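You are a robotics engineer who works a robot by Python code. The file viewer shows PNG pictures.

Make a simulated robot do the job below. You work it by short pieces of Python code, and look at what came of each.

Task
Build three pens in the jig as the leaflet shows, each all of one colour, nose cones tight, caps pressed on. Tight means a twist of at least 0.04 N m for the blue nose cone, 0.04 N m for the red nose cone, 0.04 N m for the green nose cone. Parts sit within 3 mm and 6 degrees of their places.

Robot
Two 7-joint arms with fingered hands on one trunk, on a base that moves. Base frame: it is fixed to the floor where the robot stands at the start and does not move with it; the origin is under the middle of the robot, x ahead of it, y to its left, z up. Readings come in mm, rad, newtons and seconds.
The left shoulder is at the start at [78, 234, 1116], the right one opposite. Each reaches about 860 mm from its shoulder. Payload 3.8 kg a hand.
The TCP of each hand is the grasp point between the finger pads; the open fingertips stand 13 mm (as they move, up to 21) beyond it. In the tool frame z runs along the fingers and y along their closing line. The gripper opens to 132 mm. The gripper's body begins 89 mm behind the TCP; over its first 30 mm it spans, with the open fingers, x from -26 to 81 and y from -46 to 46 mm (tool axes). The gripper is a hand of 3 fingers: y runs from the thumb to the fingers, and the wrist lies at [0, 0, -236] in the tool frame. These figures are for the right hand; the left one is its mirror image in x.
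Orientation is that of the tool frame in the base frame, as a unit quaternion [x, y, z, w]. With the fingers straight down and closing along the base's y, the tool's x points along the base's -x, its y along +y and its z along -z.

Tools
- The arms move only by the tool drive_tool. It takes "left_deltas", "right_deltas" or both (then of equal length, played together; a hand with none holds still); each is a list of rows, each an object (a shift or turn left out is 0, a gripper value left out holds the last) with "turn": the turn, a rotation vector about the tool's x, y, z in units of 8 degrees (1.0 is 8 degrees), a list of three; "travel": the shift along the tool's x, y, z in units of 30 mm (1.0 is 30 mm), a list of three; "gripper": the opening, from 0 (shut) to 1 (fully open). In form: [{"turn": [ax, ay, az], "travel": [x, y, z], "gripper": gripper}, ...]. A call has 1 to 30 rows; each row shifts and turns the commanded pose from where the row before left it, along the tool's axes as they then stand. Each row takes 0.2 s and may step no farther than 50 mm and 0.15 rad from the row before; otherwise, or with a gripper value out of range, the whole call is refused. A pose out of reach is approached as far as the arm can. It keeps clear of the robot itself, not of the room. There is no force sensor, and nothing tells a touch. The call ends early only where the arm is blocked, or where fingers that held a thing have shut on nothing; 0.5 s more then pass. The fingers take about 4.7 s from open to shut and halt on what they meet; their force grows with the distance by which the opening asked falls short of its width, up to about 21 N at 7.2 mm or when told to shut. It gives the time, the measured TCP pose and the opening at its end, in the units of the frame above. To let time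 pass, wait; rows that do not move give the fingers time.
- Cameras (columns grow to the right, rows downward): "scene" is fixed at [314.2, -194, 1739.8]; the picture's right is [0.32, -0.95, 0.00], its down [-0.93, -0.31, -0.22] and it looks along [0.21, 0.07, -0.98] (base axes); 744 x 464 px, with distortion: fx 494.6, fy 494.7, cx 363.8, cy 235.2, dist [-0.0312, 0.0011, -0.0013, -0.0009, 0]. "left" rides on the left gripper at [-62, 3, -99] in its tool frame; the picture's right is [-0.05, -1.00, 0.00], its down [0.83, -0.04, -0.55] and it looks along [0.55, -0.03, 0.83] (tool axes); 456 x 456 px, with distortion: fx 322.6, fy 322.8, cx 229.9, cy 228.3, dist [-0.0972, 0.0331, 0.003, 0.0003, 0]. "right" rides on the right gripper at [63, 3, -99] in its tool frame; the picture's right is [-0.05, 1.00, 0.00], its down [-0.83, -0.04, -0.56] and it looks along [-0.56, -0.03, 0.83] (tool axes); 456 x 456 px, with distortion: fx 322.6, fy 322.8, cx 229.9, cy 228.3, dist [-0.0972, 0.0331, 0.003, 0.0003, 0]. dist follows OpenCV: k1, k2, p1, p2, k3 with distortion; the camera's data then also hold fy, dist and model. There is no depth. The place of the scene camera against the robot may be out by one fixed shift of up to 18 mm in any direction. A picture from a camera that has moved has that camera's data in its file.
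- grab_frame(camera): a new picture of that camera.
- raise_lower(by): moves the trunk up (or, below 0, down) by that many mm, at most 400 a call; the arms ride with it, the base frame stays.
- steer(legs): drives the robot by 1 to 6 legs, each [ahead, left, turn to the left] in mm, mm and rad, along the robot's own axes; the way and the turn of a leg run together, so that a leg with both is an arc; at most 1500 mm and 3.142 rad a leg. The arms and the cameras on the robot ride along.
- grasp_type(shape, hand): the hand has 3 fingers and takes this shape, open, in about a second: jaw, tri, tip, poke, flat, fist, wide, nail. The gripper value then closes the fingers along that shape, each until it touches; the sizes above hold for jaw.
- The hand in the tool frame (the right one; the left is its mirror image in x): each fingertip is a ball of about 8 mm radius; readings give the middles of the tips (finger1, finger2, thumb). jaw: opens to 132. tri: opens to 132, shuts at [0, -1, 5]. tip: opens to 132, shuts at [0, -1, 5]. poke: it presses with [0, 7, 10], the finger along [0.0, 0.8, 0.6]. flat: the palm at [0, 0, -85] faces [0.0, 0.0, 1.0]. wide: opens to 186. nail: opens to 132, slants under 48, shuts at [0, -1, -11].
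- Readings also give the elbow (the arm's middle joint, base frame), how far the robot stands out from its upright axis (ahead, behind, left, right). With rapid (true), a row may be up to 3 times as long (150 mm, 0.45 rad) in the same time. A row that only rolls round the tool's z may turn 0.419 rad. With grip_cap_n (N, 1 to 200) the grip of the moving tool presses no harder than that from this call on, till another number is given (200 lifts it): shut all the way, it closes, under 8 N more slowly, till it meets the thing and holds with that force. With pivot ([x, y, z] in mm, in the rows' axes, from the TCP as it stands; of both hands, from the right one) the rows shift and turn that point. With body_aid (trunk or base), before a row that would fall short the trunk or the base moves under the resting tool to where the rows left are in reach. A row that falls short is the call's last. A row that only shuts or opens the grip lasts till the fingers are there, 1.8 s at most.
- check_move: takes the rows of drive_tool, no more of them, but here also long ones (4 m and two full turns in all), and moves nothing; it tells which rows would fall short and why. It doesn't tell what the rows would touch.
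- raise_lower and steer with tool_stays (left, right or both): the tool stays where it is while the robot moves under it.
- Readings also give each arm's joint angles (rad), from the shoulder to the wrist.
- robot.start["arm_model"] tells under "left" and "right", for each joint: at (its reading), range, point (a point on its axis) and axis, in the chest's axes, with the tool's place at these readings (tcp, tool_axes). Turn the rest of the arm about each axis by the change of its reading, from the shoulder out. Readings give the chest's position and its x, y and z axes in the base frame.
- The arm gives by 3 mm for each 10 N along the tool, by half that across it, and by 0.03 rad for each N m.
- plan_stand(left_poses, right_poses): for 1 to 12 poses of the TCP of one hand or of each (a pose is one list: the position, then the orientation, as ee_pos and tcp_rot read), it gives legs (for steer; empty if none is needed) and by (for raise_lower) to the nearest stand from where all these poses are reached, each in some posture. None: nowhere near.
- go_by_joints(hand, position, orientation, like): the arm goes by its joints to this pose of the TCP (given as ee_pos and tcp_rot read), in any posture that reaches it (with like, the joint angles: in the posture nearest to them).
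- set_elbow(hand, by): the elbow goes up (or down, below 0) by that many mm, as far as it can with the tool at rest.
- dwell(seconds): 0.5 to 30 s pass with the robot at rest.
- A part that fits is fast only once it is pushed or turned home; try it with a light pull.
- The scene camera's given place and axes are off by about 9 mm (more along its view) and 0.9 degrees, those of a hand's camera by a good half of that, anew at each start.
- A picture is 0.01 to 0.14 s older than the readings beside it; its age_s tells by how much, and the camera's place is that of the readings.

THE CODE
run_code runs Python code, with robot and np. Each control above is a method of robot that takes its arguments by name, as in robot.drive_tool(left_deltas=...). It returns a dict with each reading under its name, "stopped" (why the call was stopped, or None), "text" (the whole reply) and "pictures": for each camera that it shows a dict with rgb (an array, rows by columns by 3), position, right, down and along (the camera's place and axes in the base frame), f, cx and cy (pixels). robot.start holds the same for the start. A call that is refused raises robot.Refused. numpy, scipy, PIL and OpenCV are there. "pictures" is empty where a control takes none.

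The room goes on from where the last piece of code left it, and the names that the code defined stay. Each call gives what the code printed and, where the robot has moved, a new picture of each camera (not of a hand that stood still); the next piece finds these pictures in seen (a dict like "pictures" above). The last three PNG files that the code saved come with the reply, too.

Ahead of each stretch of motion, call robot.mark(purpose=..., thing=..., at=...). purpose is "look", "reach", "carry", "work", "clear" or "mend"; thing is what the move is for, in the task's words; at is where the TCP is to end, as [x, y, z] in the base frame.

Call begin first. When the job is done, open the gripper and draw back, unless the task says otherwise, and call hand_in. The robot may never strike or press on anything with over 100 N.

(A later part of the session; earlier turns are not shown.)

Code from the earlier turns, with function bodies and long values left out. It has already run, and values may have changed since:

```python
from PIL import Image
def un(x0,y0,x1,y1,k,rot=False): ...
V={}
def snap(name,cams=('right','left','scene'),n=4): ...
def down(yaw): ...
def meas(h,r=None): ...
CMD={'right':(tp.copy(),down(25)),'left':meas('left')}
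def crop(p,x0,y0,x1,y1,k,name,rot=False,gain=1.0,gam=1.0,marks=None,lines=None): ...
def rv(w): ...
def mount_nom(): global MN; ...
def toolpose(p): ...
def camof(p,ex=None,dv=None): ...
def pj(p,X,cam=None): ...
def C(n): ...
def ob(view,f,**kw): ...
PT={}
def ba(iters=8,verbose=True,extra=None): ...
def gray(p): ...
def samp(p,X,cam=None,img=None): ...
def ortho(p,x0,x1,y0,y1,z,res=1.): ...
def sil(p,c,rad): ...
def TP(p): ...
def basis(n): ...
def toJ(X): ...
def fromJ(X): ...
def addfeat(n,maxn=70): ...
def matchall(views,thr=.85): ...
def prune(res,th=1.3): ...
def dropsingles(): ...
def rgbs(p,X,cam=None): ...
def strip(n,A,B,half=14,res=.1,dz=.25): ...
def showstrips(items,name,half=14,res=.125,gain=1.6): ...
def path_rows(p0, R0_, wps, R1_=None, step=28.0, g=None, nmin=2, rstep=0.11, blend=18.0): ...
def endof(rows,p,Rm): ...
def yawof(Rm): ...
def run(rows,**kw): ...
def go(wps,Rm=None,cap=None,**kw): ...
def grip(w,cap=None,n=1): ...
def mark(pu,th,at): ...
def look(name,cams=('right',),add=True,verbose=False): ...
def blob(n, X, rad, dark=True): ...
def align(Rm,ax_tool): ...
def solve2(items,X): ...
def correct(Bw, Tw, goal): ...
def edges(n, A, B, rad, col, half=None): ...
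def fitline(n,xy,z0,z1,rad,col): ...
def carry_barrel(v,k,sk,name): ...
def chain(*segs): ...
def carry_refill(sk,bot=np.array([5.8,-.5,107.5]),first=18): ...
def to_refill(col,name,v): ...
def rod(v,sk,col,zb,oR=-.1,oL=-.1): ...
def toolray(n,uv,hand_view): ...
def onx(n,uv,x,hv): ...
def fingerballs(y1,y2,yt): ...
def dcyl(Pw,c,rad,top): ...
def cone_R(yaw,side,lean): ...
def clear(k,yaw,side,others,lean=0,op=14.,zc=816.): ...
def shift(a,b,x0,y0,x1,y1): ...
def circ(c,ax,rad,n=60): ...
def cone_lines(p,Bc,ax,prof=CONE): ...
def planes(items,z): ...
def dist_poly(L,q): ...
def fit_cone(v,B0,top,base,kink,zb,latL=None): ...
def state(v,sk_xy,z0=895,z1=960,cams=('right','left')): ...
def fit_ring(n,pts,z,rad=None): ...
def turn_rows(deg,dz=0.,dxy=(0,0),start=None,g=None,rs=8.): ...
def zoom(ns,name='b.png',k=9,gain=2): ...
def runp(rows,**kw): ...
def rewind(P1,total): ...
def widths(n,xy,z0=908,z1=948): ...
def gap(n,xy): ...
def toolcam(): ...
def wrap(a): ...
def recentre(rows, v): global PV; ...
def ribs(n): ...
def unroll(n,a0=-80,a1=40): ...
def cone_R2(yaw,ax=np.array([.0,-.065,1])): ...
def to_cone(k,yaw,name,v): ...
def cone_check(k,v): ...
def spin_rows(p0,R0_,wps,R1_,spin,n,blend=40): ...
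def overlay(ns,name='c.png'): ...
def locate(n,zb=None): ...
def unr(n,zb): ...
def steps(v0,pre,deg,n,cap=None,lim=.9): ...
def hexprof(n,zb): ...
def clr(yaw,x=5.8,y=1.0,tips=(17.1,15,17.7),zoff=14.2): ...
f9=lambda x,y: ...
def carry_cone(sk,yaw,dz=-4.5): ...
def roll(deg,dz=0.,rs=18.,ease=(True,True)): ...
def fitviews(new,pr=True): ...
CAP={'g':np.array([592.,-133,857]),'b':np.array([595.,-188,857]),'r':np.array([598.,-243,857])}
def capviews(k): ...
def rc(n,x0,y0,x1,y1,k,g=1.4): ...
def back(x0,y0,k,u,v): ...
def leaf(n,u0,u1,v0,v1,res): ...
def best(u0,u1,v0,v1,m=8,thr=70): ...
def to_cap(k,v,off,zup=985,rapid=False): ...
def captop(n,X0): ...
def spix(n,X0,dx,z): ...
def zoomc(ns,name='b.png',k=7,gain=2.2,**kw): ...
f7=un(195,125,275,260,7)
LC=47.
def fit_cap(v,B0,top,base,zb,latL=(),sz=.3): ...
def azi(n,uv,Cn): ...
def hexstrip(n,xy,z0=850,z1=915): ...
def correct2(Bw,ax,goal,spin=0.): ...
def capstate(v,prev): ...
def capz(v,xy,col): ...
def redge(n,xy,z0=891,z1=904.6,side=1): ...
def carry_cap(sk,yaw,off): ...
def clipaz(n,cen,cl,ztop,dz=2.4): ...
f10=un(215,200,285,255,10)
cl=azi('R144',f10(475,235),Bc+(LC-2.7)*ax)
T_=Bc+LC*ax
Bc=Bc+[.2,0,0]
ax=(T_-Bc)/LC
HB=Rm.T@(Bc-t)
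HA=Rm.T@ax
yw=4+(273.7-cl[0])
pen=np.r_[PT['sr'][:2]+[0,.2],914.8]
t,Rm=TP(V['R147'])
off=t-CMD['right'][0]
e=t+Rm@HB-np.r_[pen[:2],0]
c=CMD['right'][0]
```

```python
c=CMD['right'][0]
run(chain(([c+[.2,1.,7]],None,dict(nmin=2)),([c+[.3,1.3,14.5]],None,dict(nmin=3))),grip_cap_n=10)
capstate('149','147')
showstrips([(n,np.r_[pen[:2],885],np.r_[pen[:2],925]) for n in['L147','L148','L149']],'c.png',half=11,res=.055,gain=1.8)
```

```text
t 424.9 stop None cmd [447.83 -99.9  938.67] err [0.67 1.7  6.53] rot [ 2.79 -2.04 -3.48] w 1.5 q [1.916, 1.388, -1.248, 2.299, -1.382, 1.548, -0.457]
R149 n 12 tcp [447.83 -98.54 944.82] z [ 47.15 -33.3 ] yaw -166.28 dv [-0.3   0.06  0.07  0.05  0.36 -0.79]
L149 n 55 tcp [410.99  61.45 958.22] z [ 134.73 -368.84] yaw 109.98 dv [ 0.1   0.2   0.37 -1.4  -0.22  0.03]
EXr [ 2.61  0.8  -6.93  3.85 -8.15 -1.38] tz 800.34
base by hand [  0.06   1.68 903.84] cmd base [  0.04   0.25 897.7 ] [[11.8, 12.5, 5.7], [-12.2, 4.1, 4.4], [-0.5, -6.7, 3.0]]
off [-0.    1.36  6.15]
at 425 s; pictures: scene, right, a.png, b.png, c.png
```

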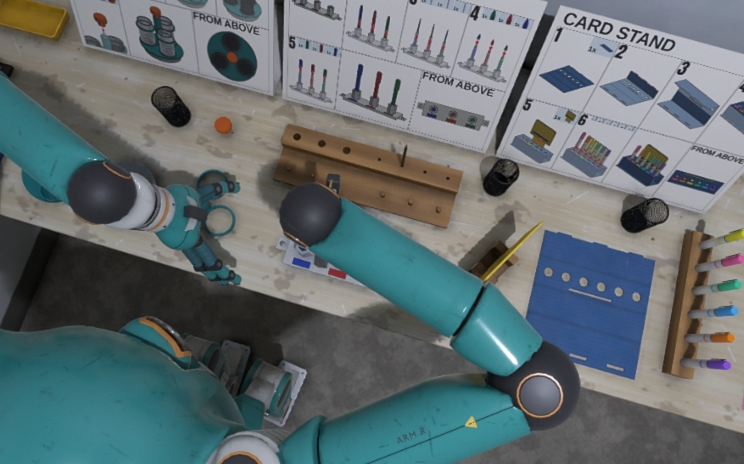

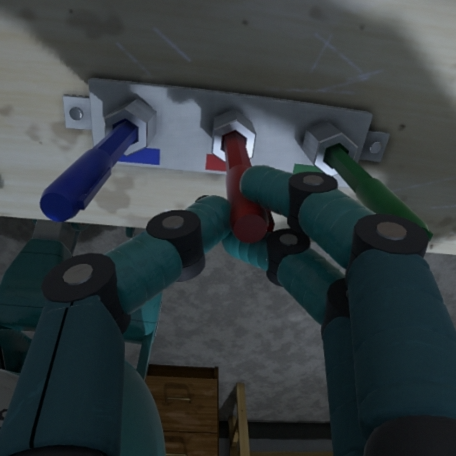

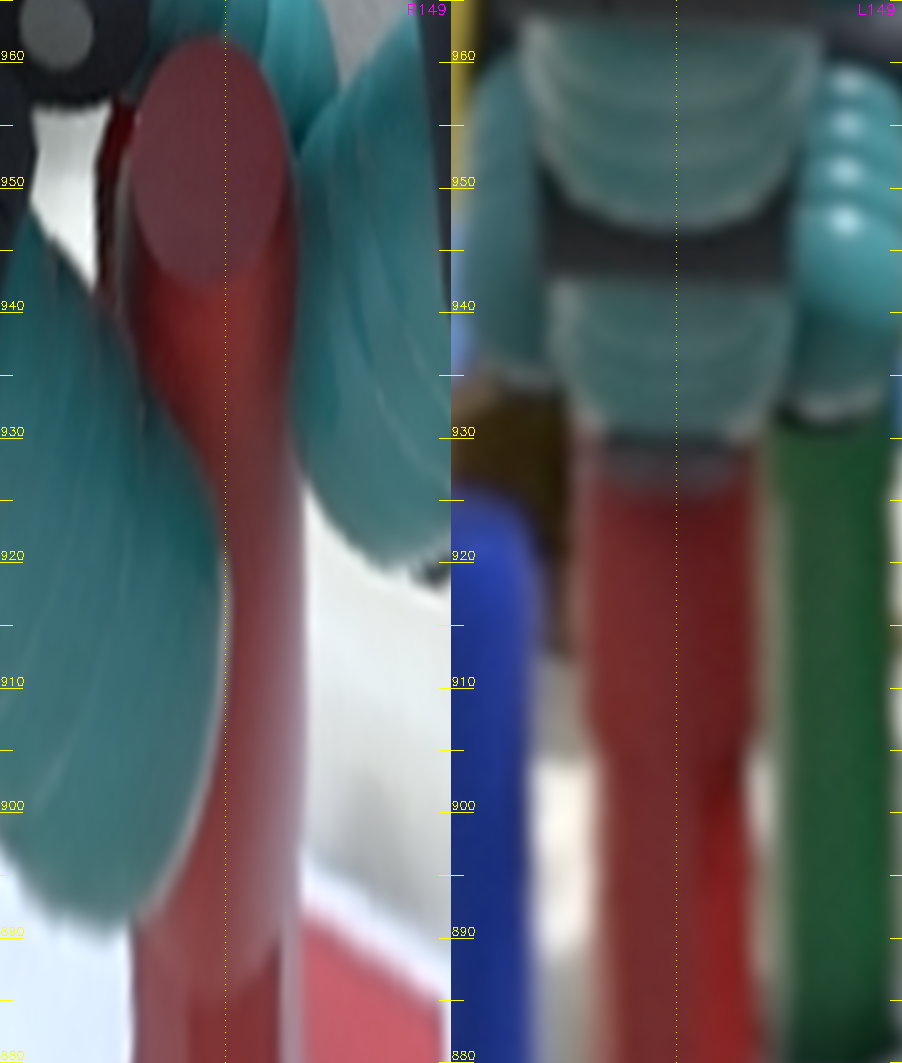

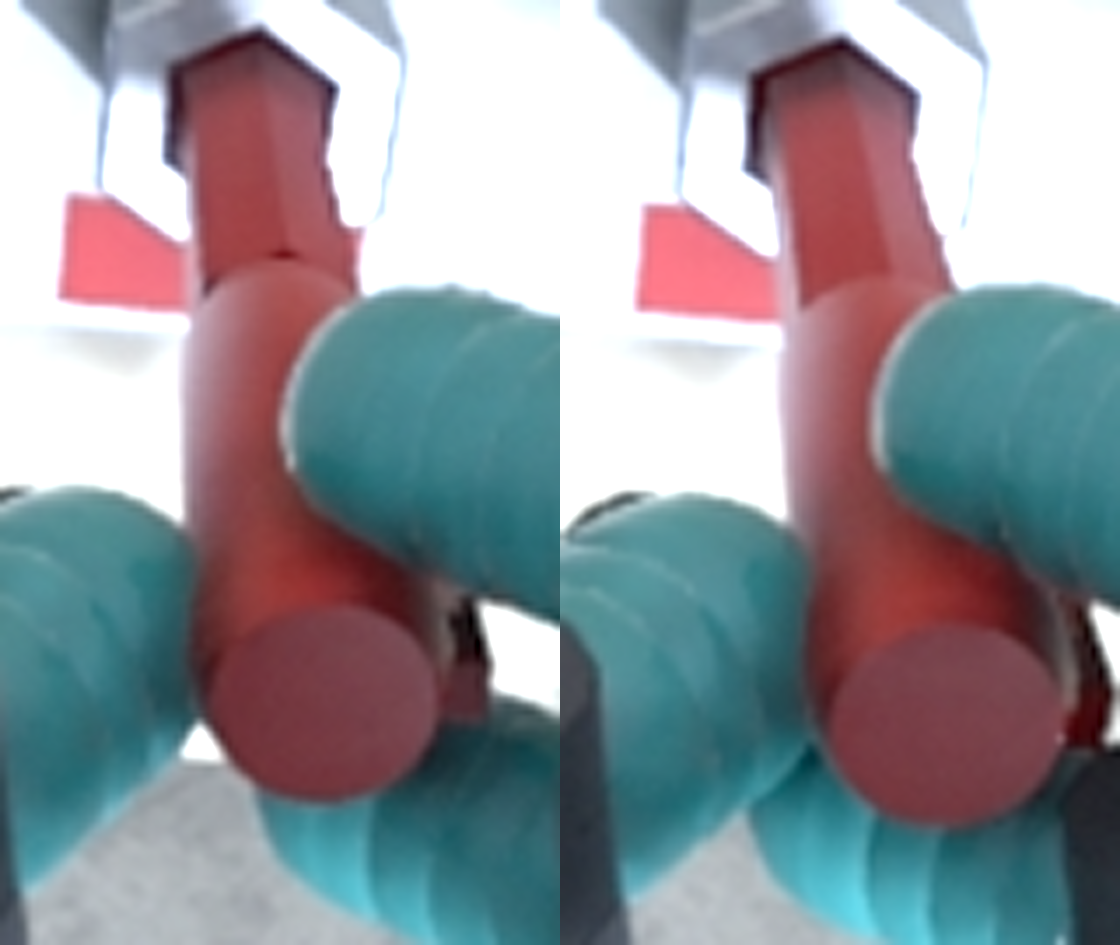

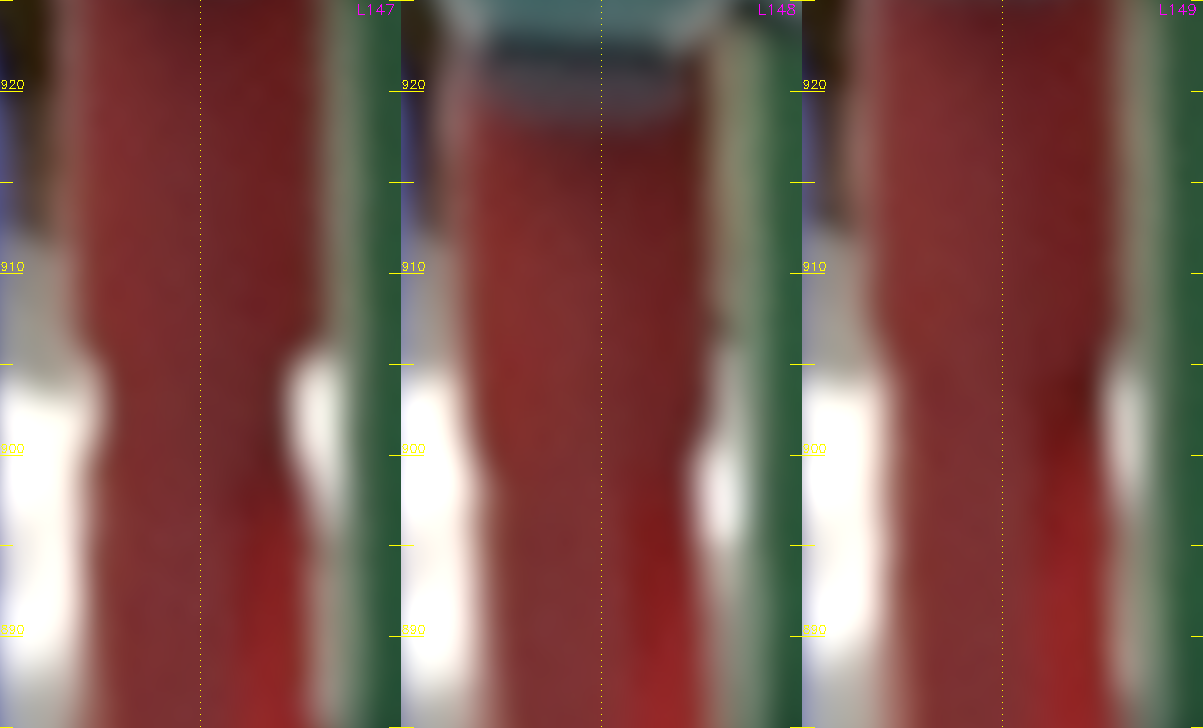

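```python
showstrips([hexstrip(n,PT[k],850,905) for n,k in[('R147','sr'),('R149','sr'),('R130','sg'),('R149','sg'),('R141','sb'),('R149','sb')]],'a.png',half=11,res=.08,gain=2)
Image.fromarray(np.hstack([crop(V[n],215,205,285,260,8,None,gain=2.8,gam=.8) for n in['R149','R130','R141']])).save('c.png')
```

```text
R147 az 17.8
R149 az 19.2
R130 az 23.2
R149 az 59.0
R141 az 19.9
R149 az -38.4
at 425 s; pictures: a.png, c.png
```

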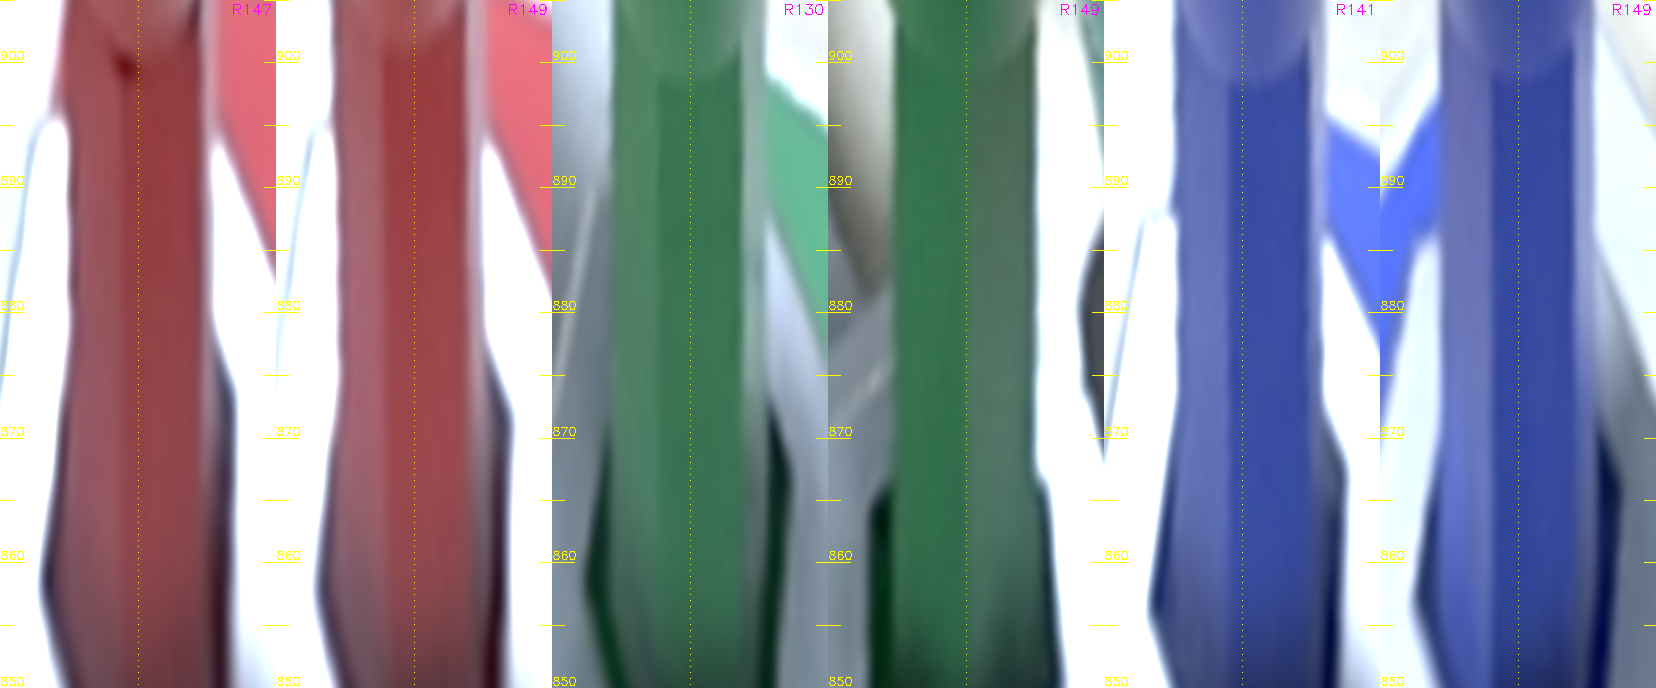

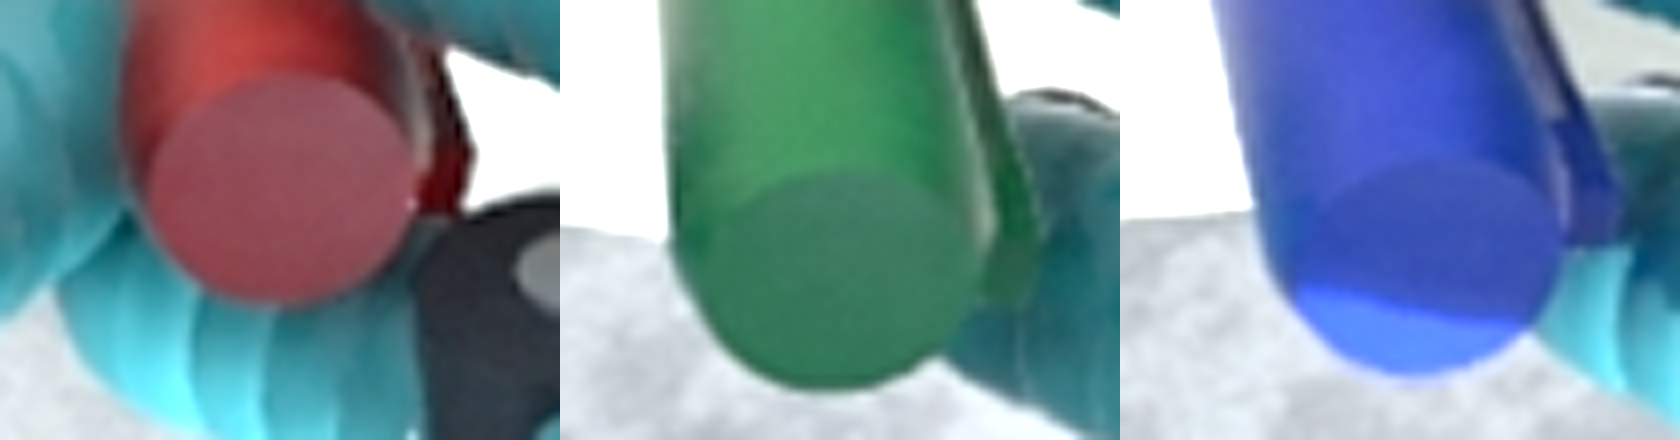

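```python
f8=un(215,205,285,260,8)
cr=clipaz('R149',f8(283,188),f8(443,180),953,2.7); print('clips r,g,b',cr,clipaz('R130',f8(280,277),f8(452,268),948,2.7),clipaz('R141',f8(307,268),f8(472,215),948,2.7))
t,Rm=TP(V['R149']); HB=Rm.T@(np.r_[pen[:2],930]-t); dl=float(np.clip(.5*((-86.5-cr[0])+1.3),0,3)); print(dl)
c=CMD['right'][0]
if dl>.8: run(turn_rows(-dl,dz=-10,dxy=(-.6,.6),rs=dl/3.9))
else: go(c+[-.6,.6,-10],None,nmin=4)
snap('150',('right','left'),4)
mark('clear','red cap',[449,-170,1060])
run([{'gripper':26/132,'travel':[0,0,-1.5/30]},{'gripper':26/132},{'gripper':26/132}])
capstate('151','150')
```

```text
clips r,g,b (np.float64(-89.3), np.float64(7.9)) (np.float64(-87.2), np.float64(8.2)) (np.float64(-84.2), np.float64(8.1))
2.0499999999999985
t 426.1 stop None cmd [447.03 -99.36 928.67] err [-0.03  1.16  8.03] rot [ 2.59 -5.36 -4.95] w 1.4 q [1.899, 1.388, -1.251, 2.311, -1.407, 1.534, -0.485]
t 427.1 stop None cmd [446.96 -99.31 930.17] err [-0.16  1.21  6.23] rot [ 2.26 -3.34 -3.01] w 24.3 q [1.897, 1.384, -1.253, 2.311, -1.408, 1.534, -0.485]
R151 n 11 tcp [446.98 -97.81 936.42] z [ 50.23 -32.01] yaw -164.09 dv [ 0.07  0.27 -0.49  0.26 -0.06 -0.89]
L151 n 57 tcp [410.88  61.37 958.01] z [ 134.56 -368.82] yaw 109.98 dv [ 0.06  0.12  0.29 -1.35 -0.24  0.07]
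EXr [ 2.61  0.8  -6.9   3.85 -8.16 -1.36] tz 800.32
base by hand [ -0.61   0.79 921.6 ] cmd base [ -0.65  -0.73 915.36] [[11.5, 23.5, 5.7], [-12.5, 19.0, 4.9], [0.8, -19.7, 4.0]]
off [0.02 1.5  6.25]
at 427 s; pictures: scene, right, a.png, b.png
```

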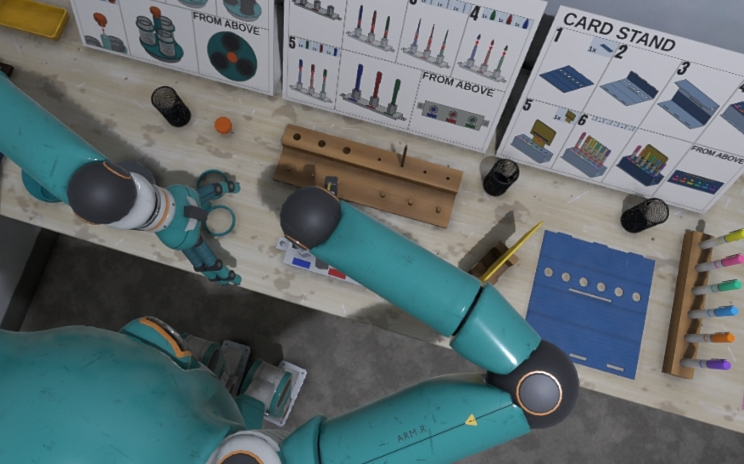

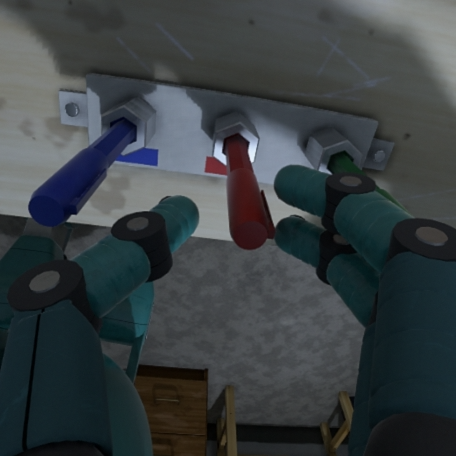

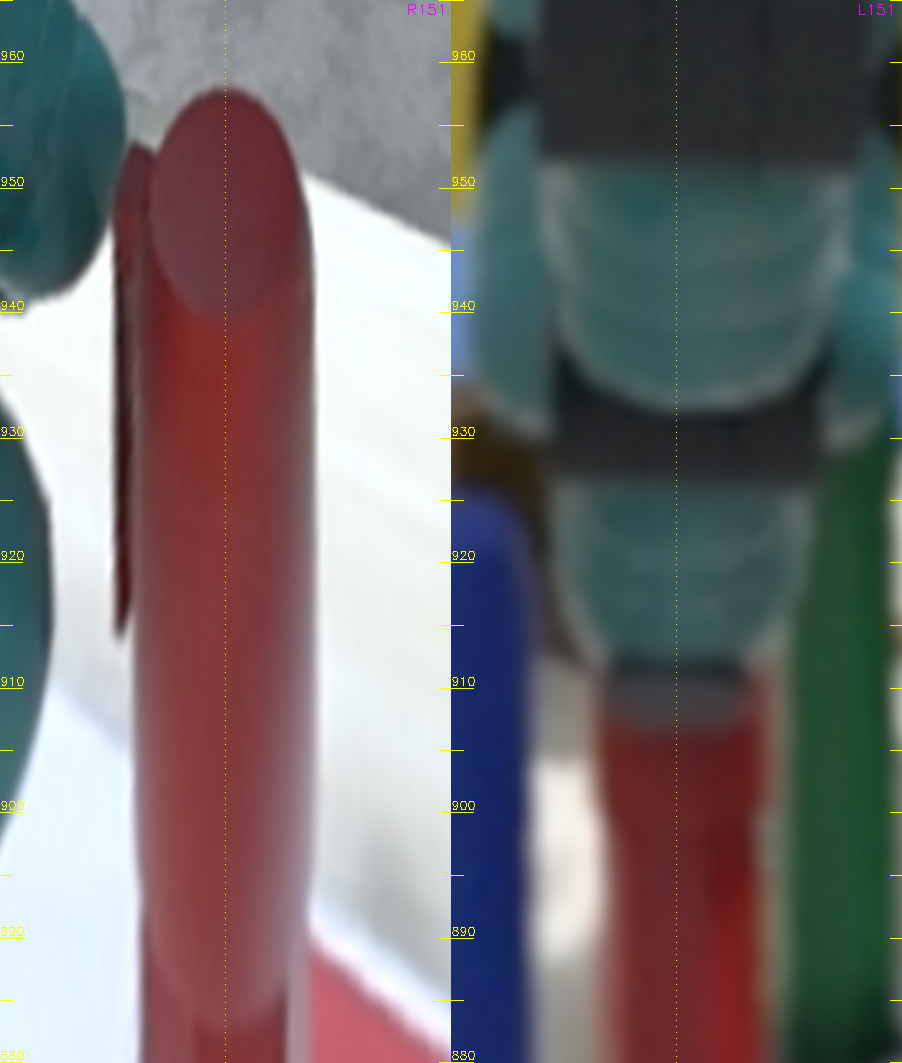

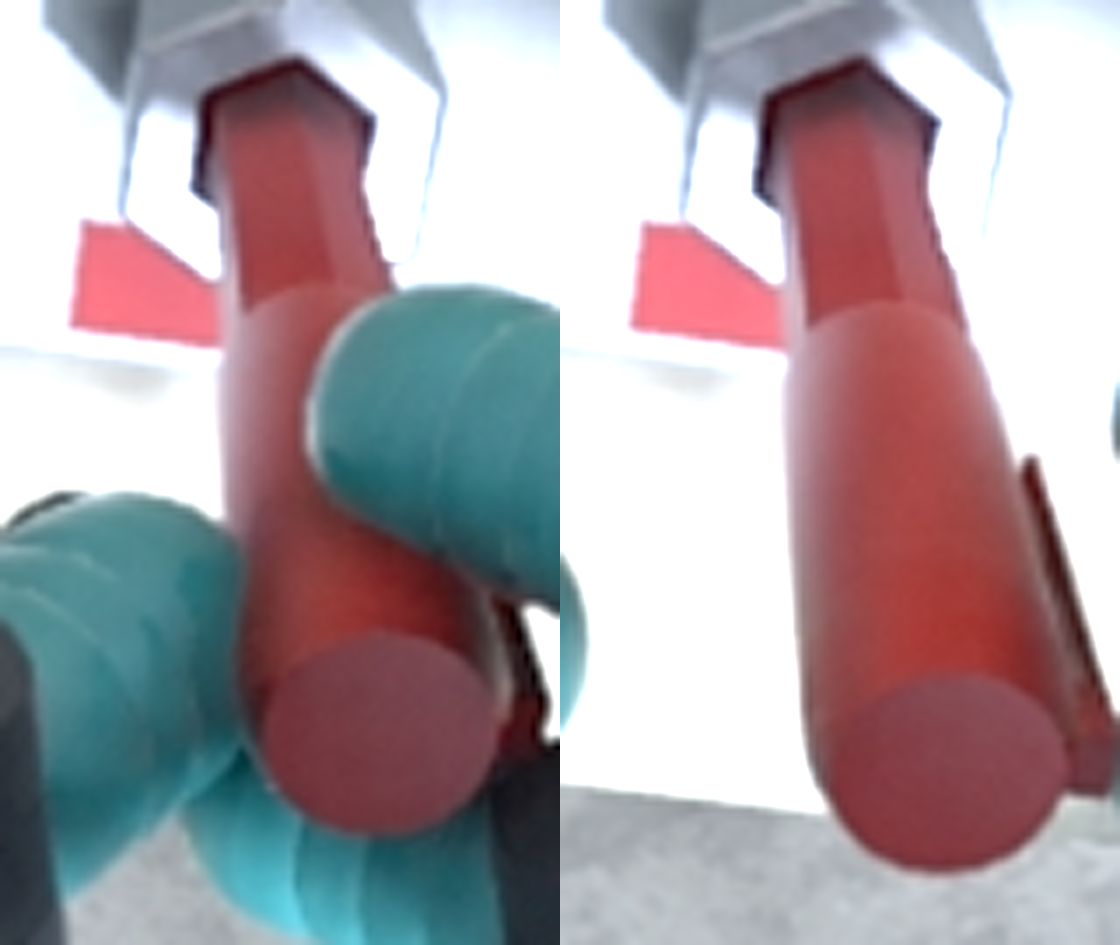

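```python
c,Rc=CMD['right']; mark('clear','red cap',[470,-220,1066])
rows=chain(([np.r_[c[:2],965]],None,dict(step=12)),([np.r_[c[:2],1030],[470,-221,1060]],None,dict(step=22,blend=35,g=70)))
tx=robot.check_move(right_deltas=rows)['text']; assert 'every row' in tx,tx
run(rows); look('152',('right','left'),add=False); snap('152',('scene',),8)
showstrips([(n,np.r_[PT[k][:2],835],np.r_[PT[k][:2],965]) for n in('L152','R152') for k in('sb','sr','sg')],'a.png',half=15,res=.125,gain=1.8)
s0=robot.start['pictures']['scene']['rgb']; Image.fromarray(np.vstack([crop(s0,100,80,744,400,2,None),crop(V['S152'],100,80,744,400,2,None)])).save('b.png')
u0,v0=pj(V['L152'],np.r_[PT['sr'][:2],890]).astype(int); print(u0,v0)
crop(V['L152'],max(0,u0-170),max(0,v0-140),u0+70,v0+110,4,'c.png',rot=True,gain=1.4)
for k in('sb','sr','sg'):
    X=captop('R152',np.r_[PT[k][:2],948]); print(k,X-PT[k])
```

```text
t 430.1 stop None cmd [ 470. -221. 1060.] err [-0.8  0.1  6.7] rot [ 3.96 -1.08 -3.01] w 69.2 q [2.019, 1.691, -1.101, 2.032, -1.173, 1.815, -0.97]
R152 n 35 tcp [ 469.03 -220.67 1066.55] z [ 49.64 -29.2 ] yaw -164.16 dv [ 0.01  0.06  0.1   0.11  0.07 -0.2 ]
L152 n 60 tcp [410.84  61.39 957.95] z [ 134.36 -368.84] yaw 110.0 dv [ 0.03  0.11  0.34 -1.88  0.27 -0.66]
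EXr [ 2.61  0.8  -6.88  3.84 -8.18 -1.36] tz 800.3
201 262
sb [  1.62  -0.41 103.32]
sr [ -0.13  -0.04 103.32]
sg [ -0.13  -0.32 103.32]
at 430 s; pictures: scene, right, a.png, b.png, c.png
```

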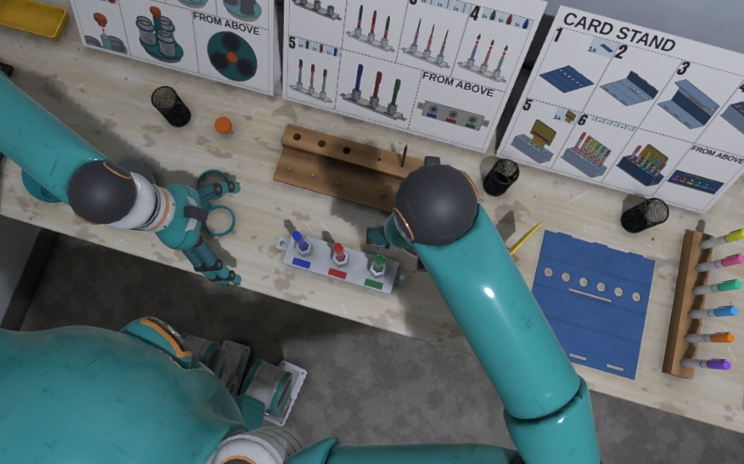

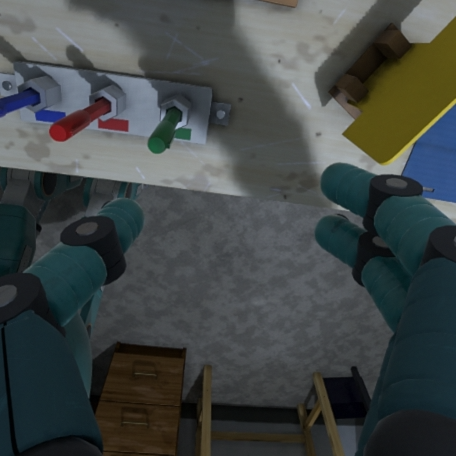

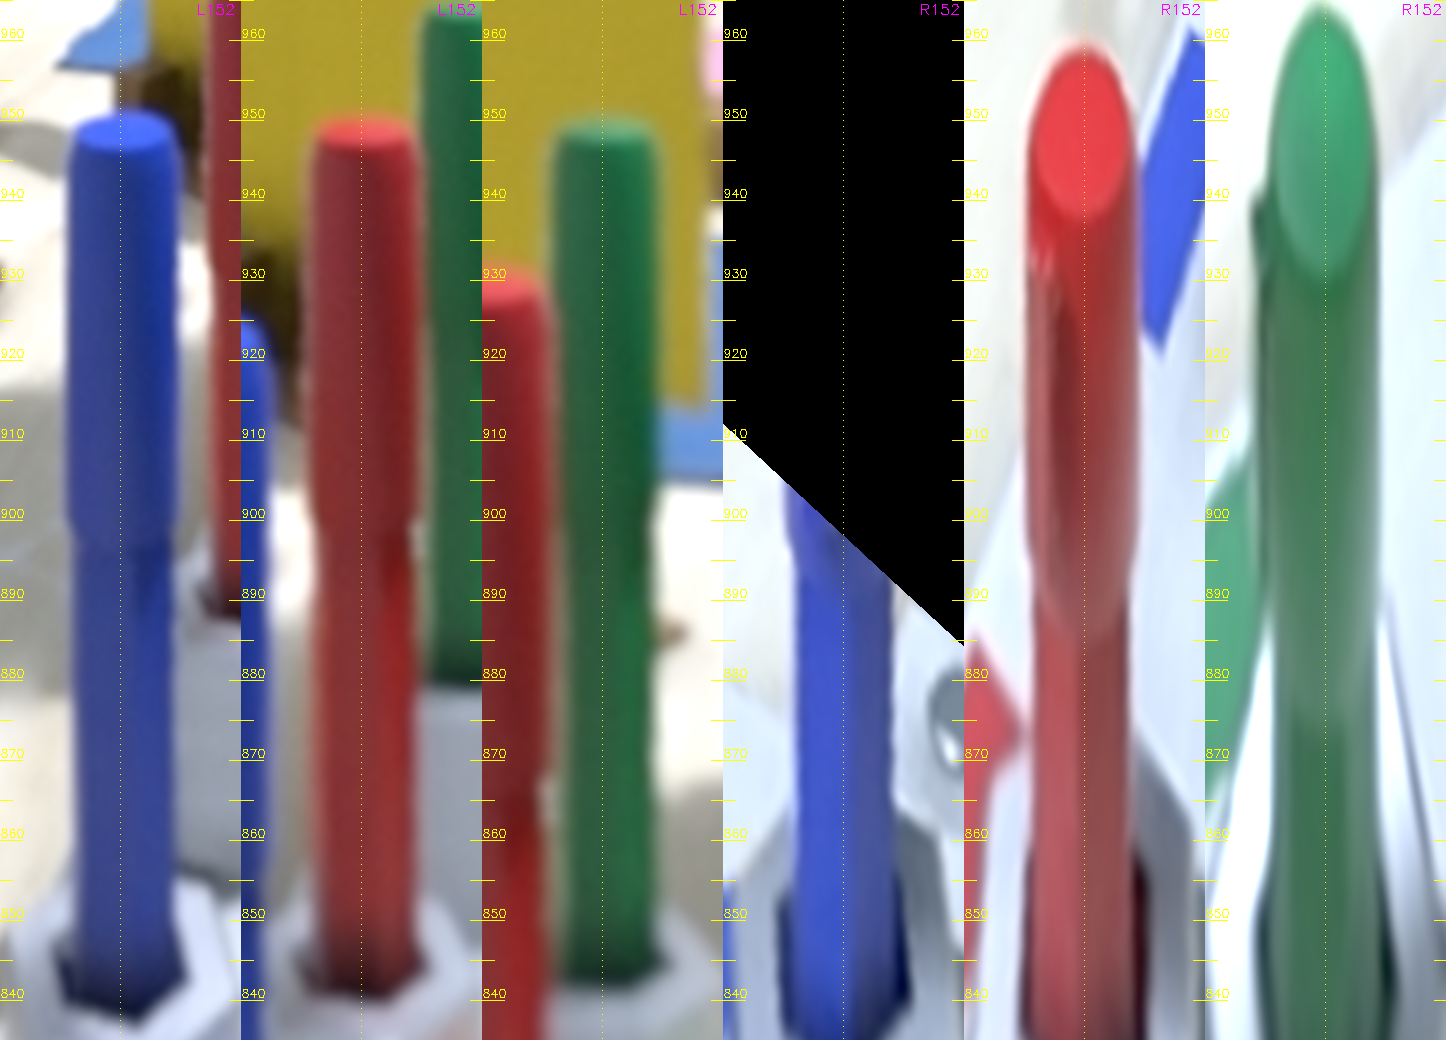

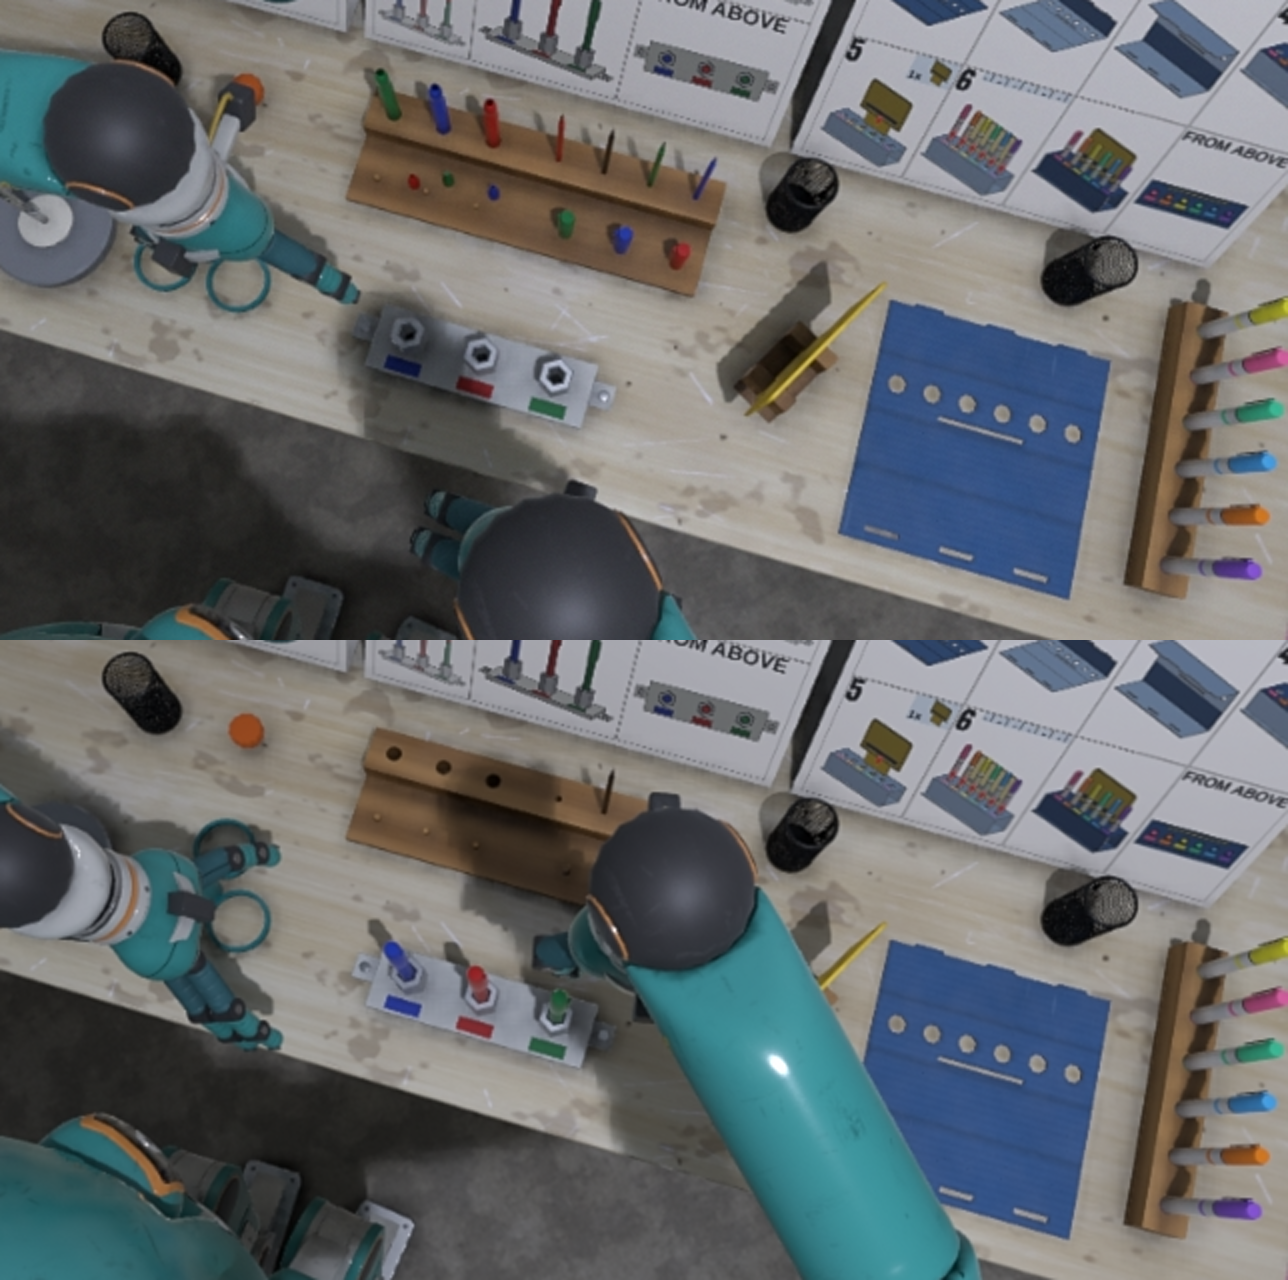

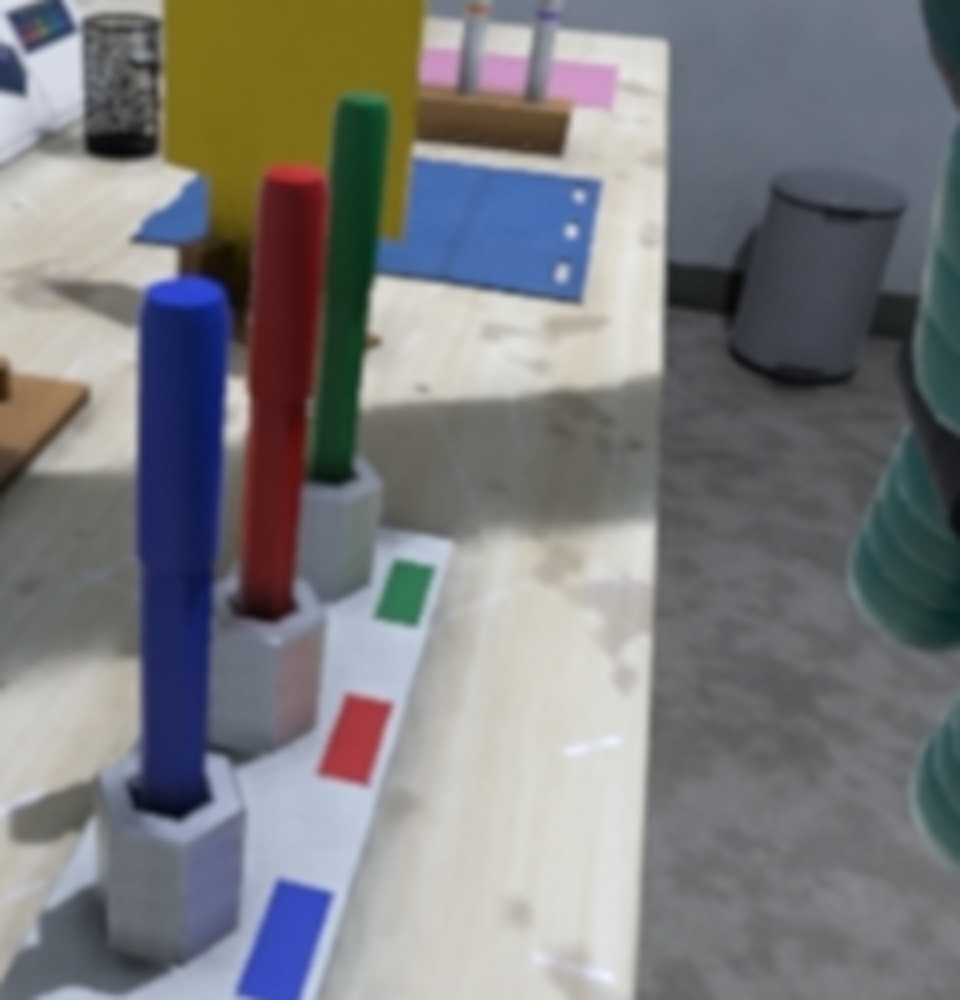

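Request:
hand_in()

```text
Handed in.
```

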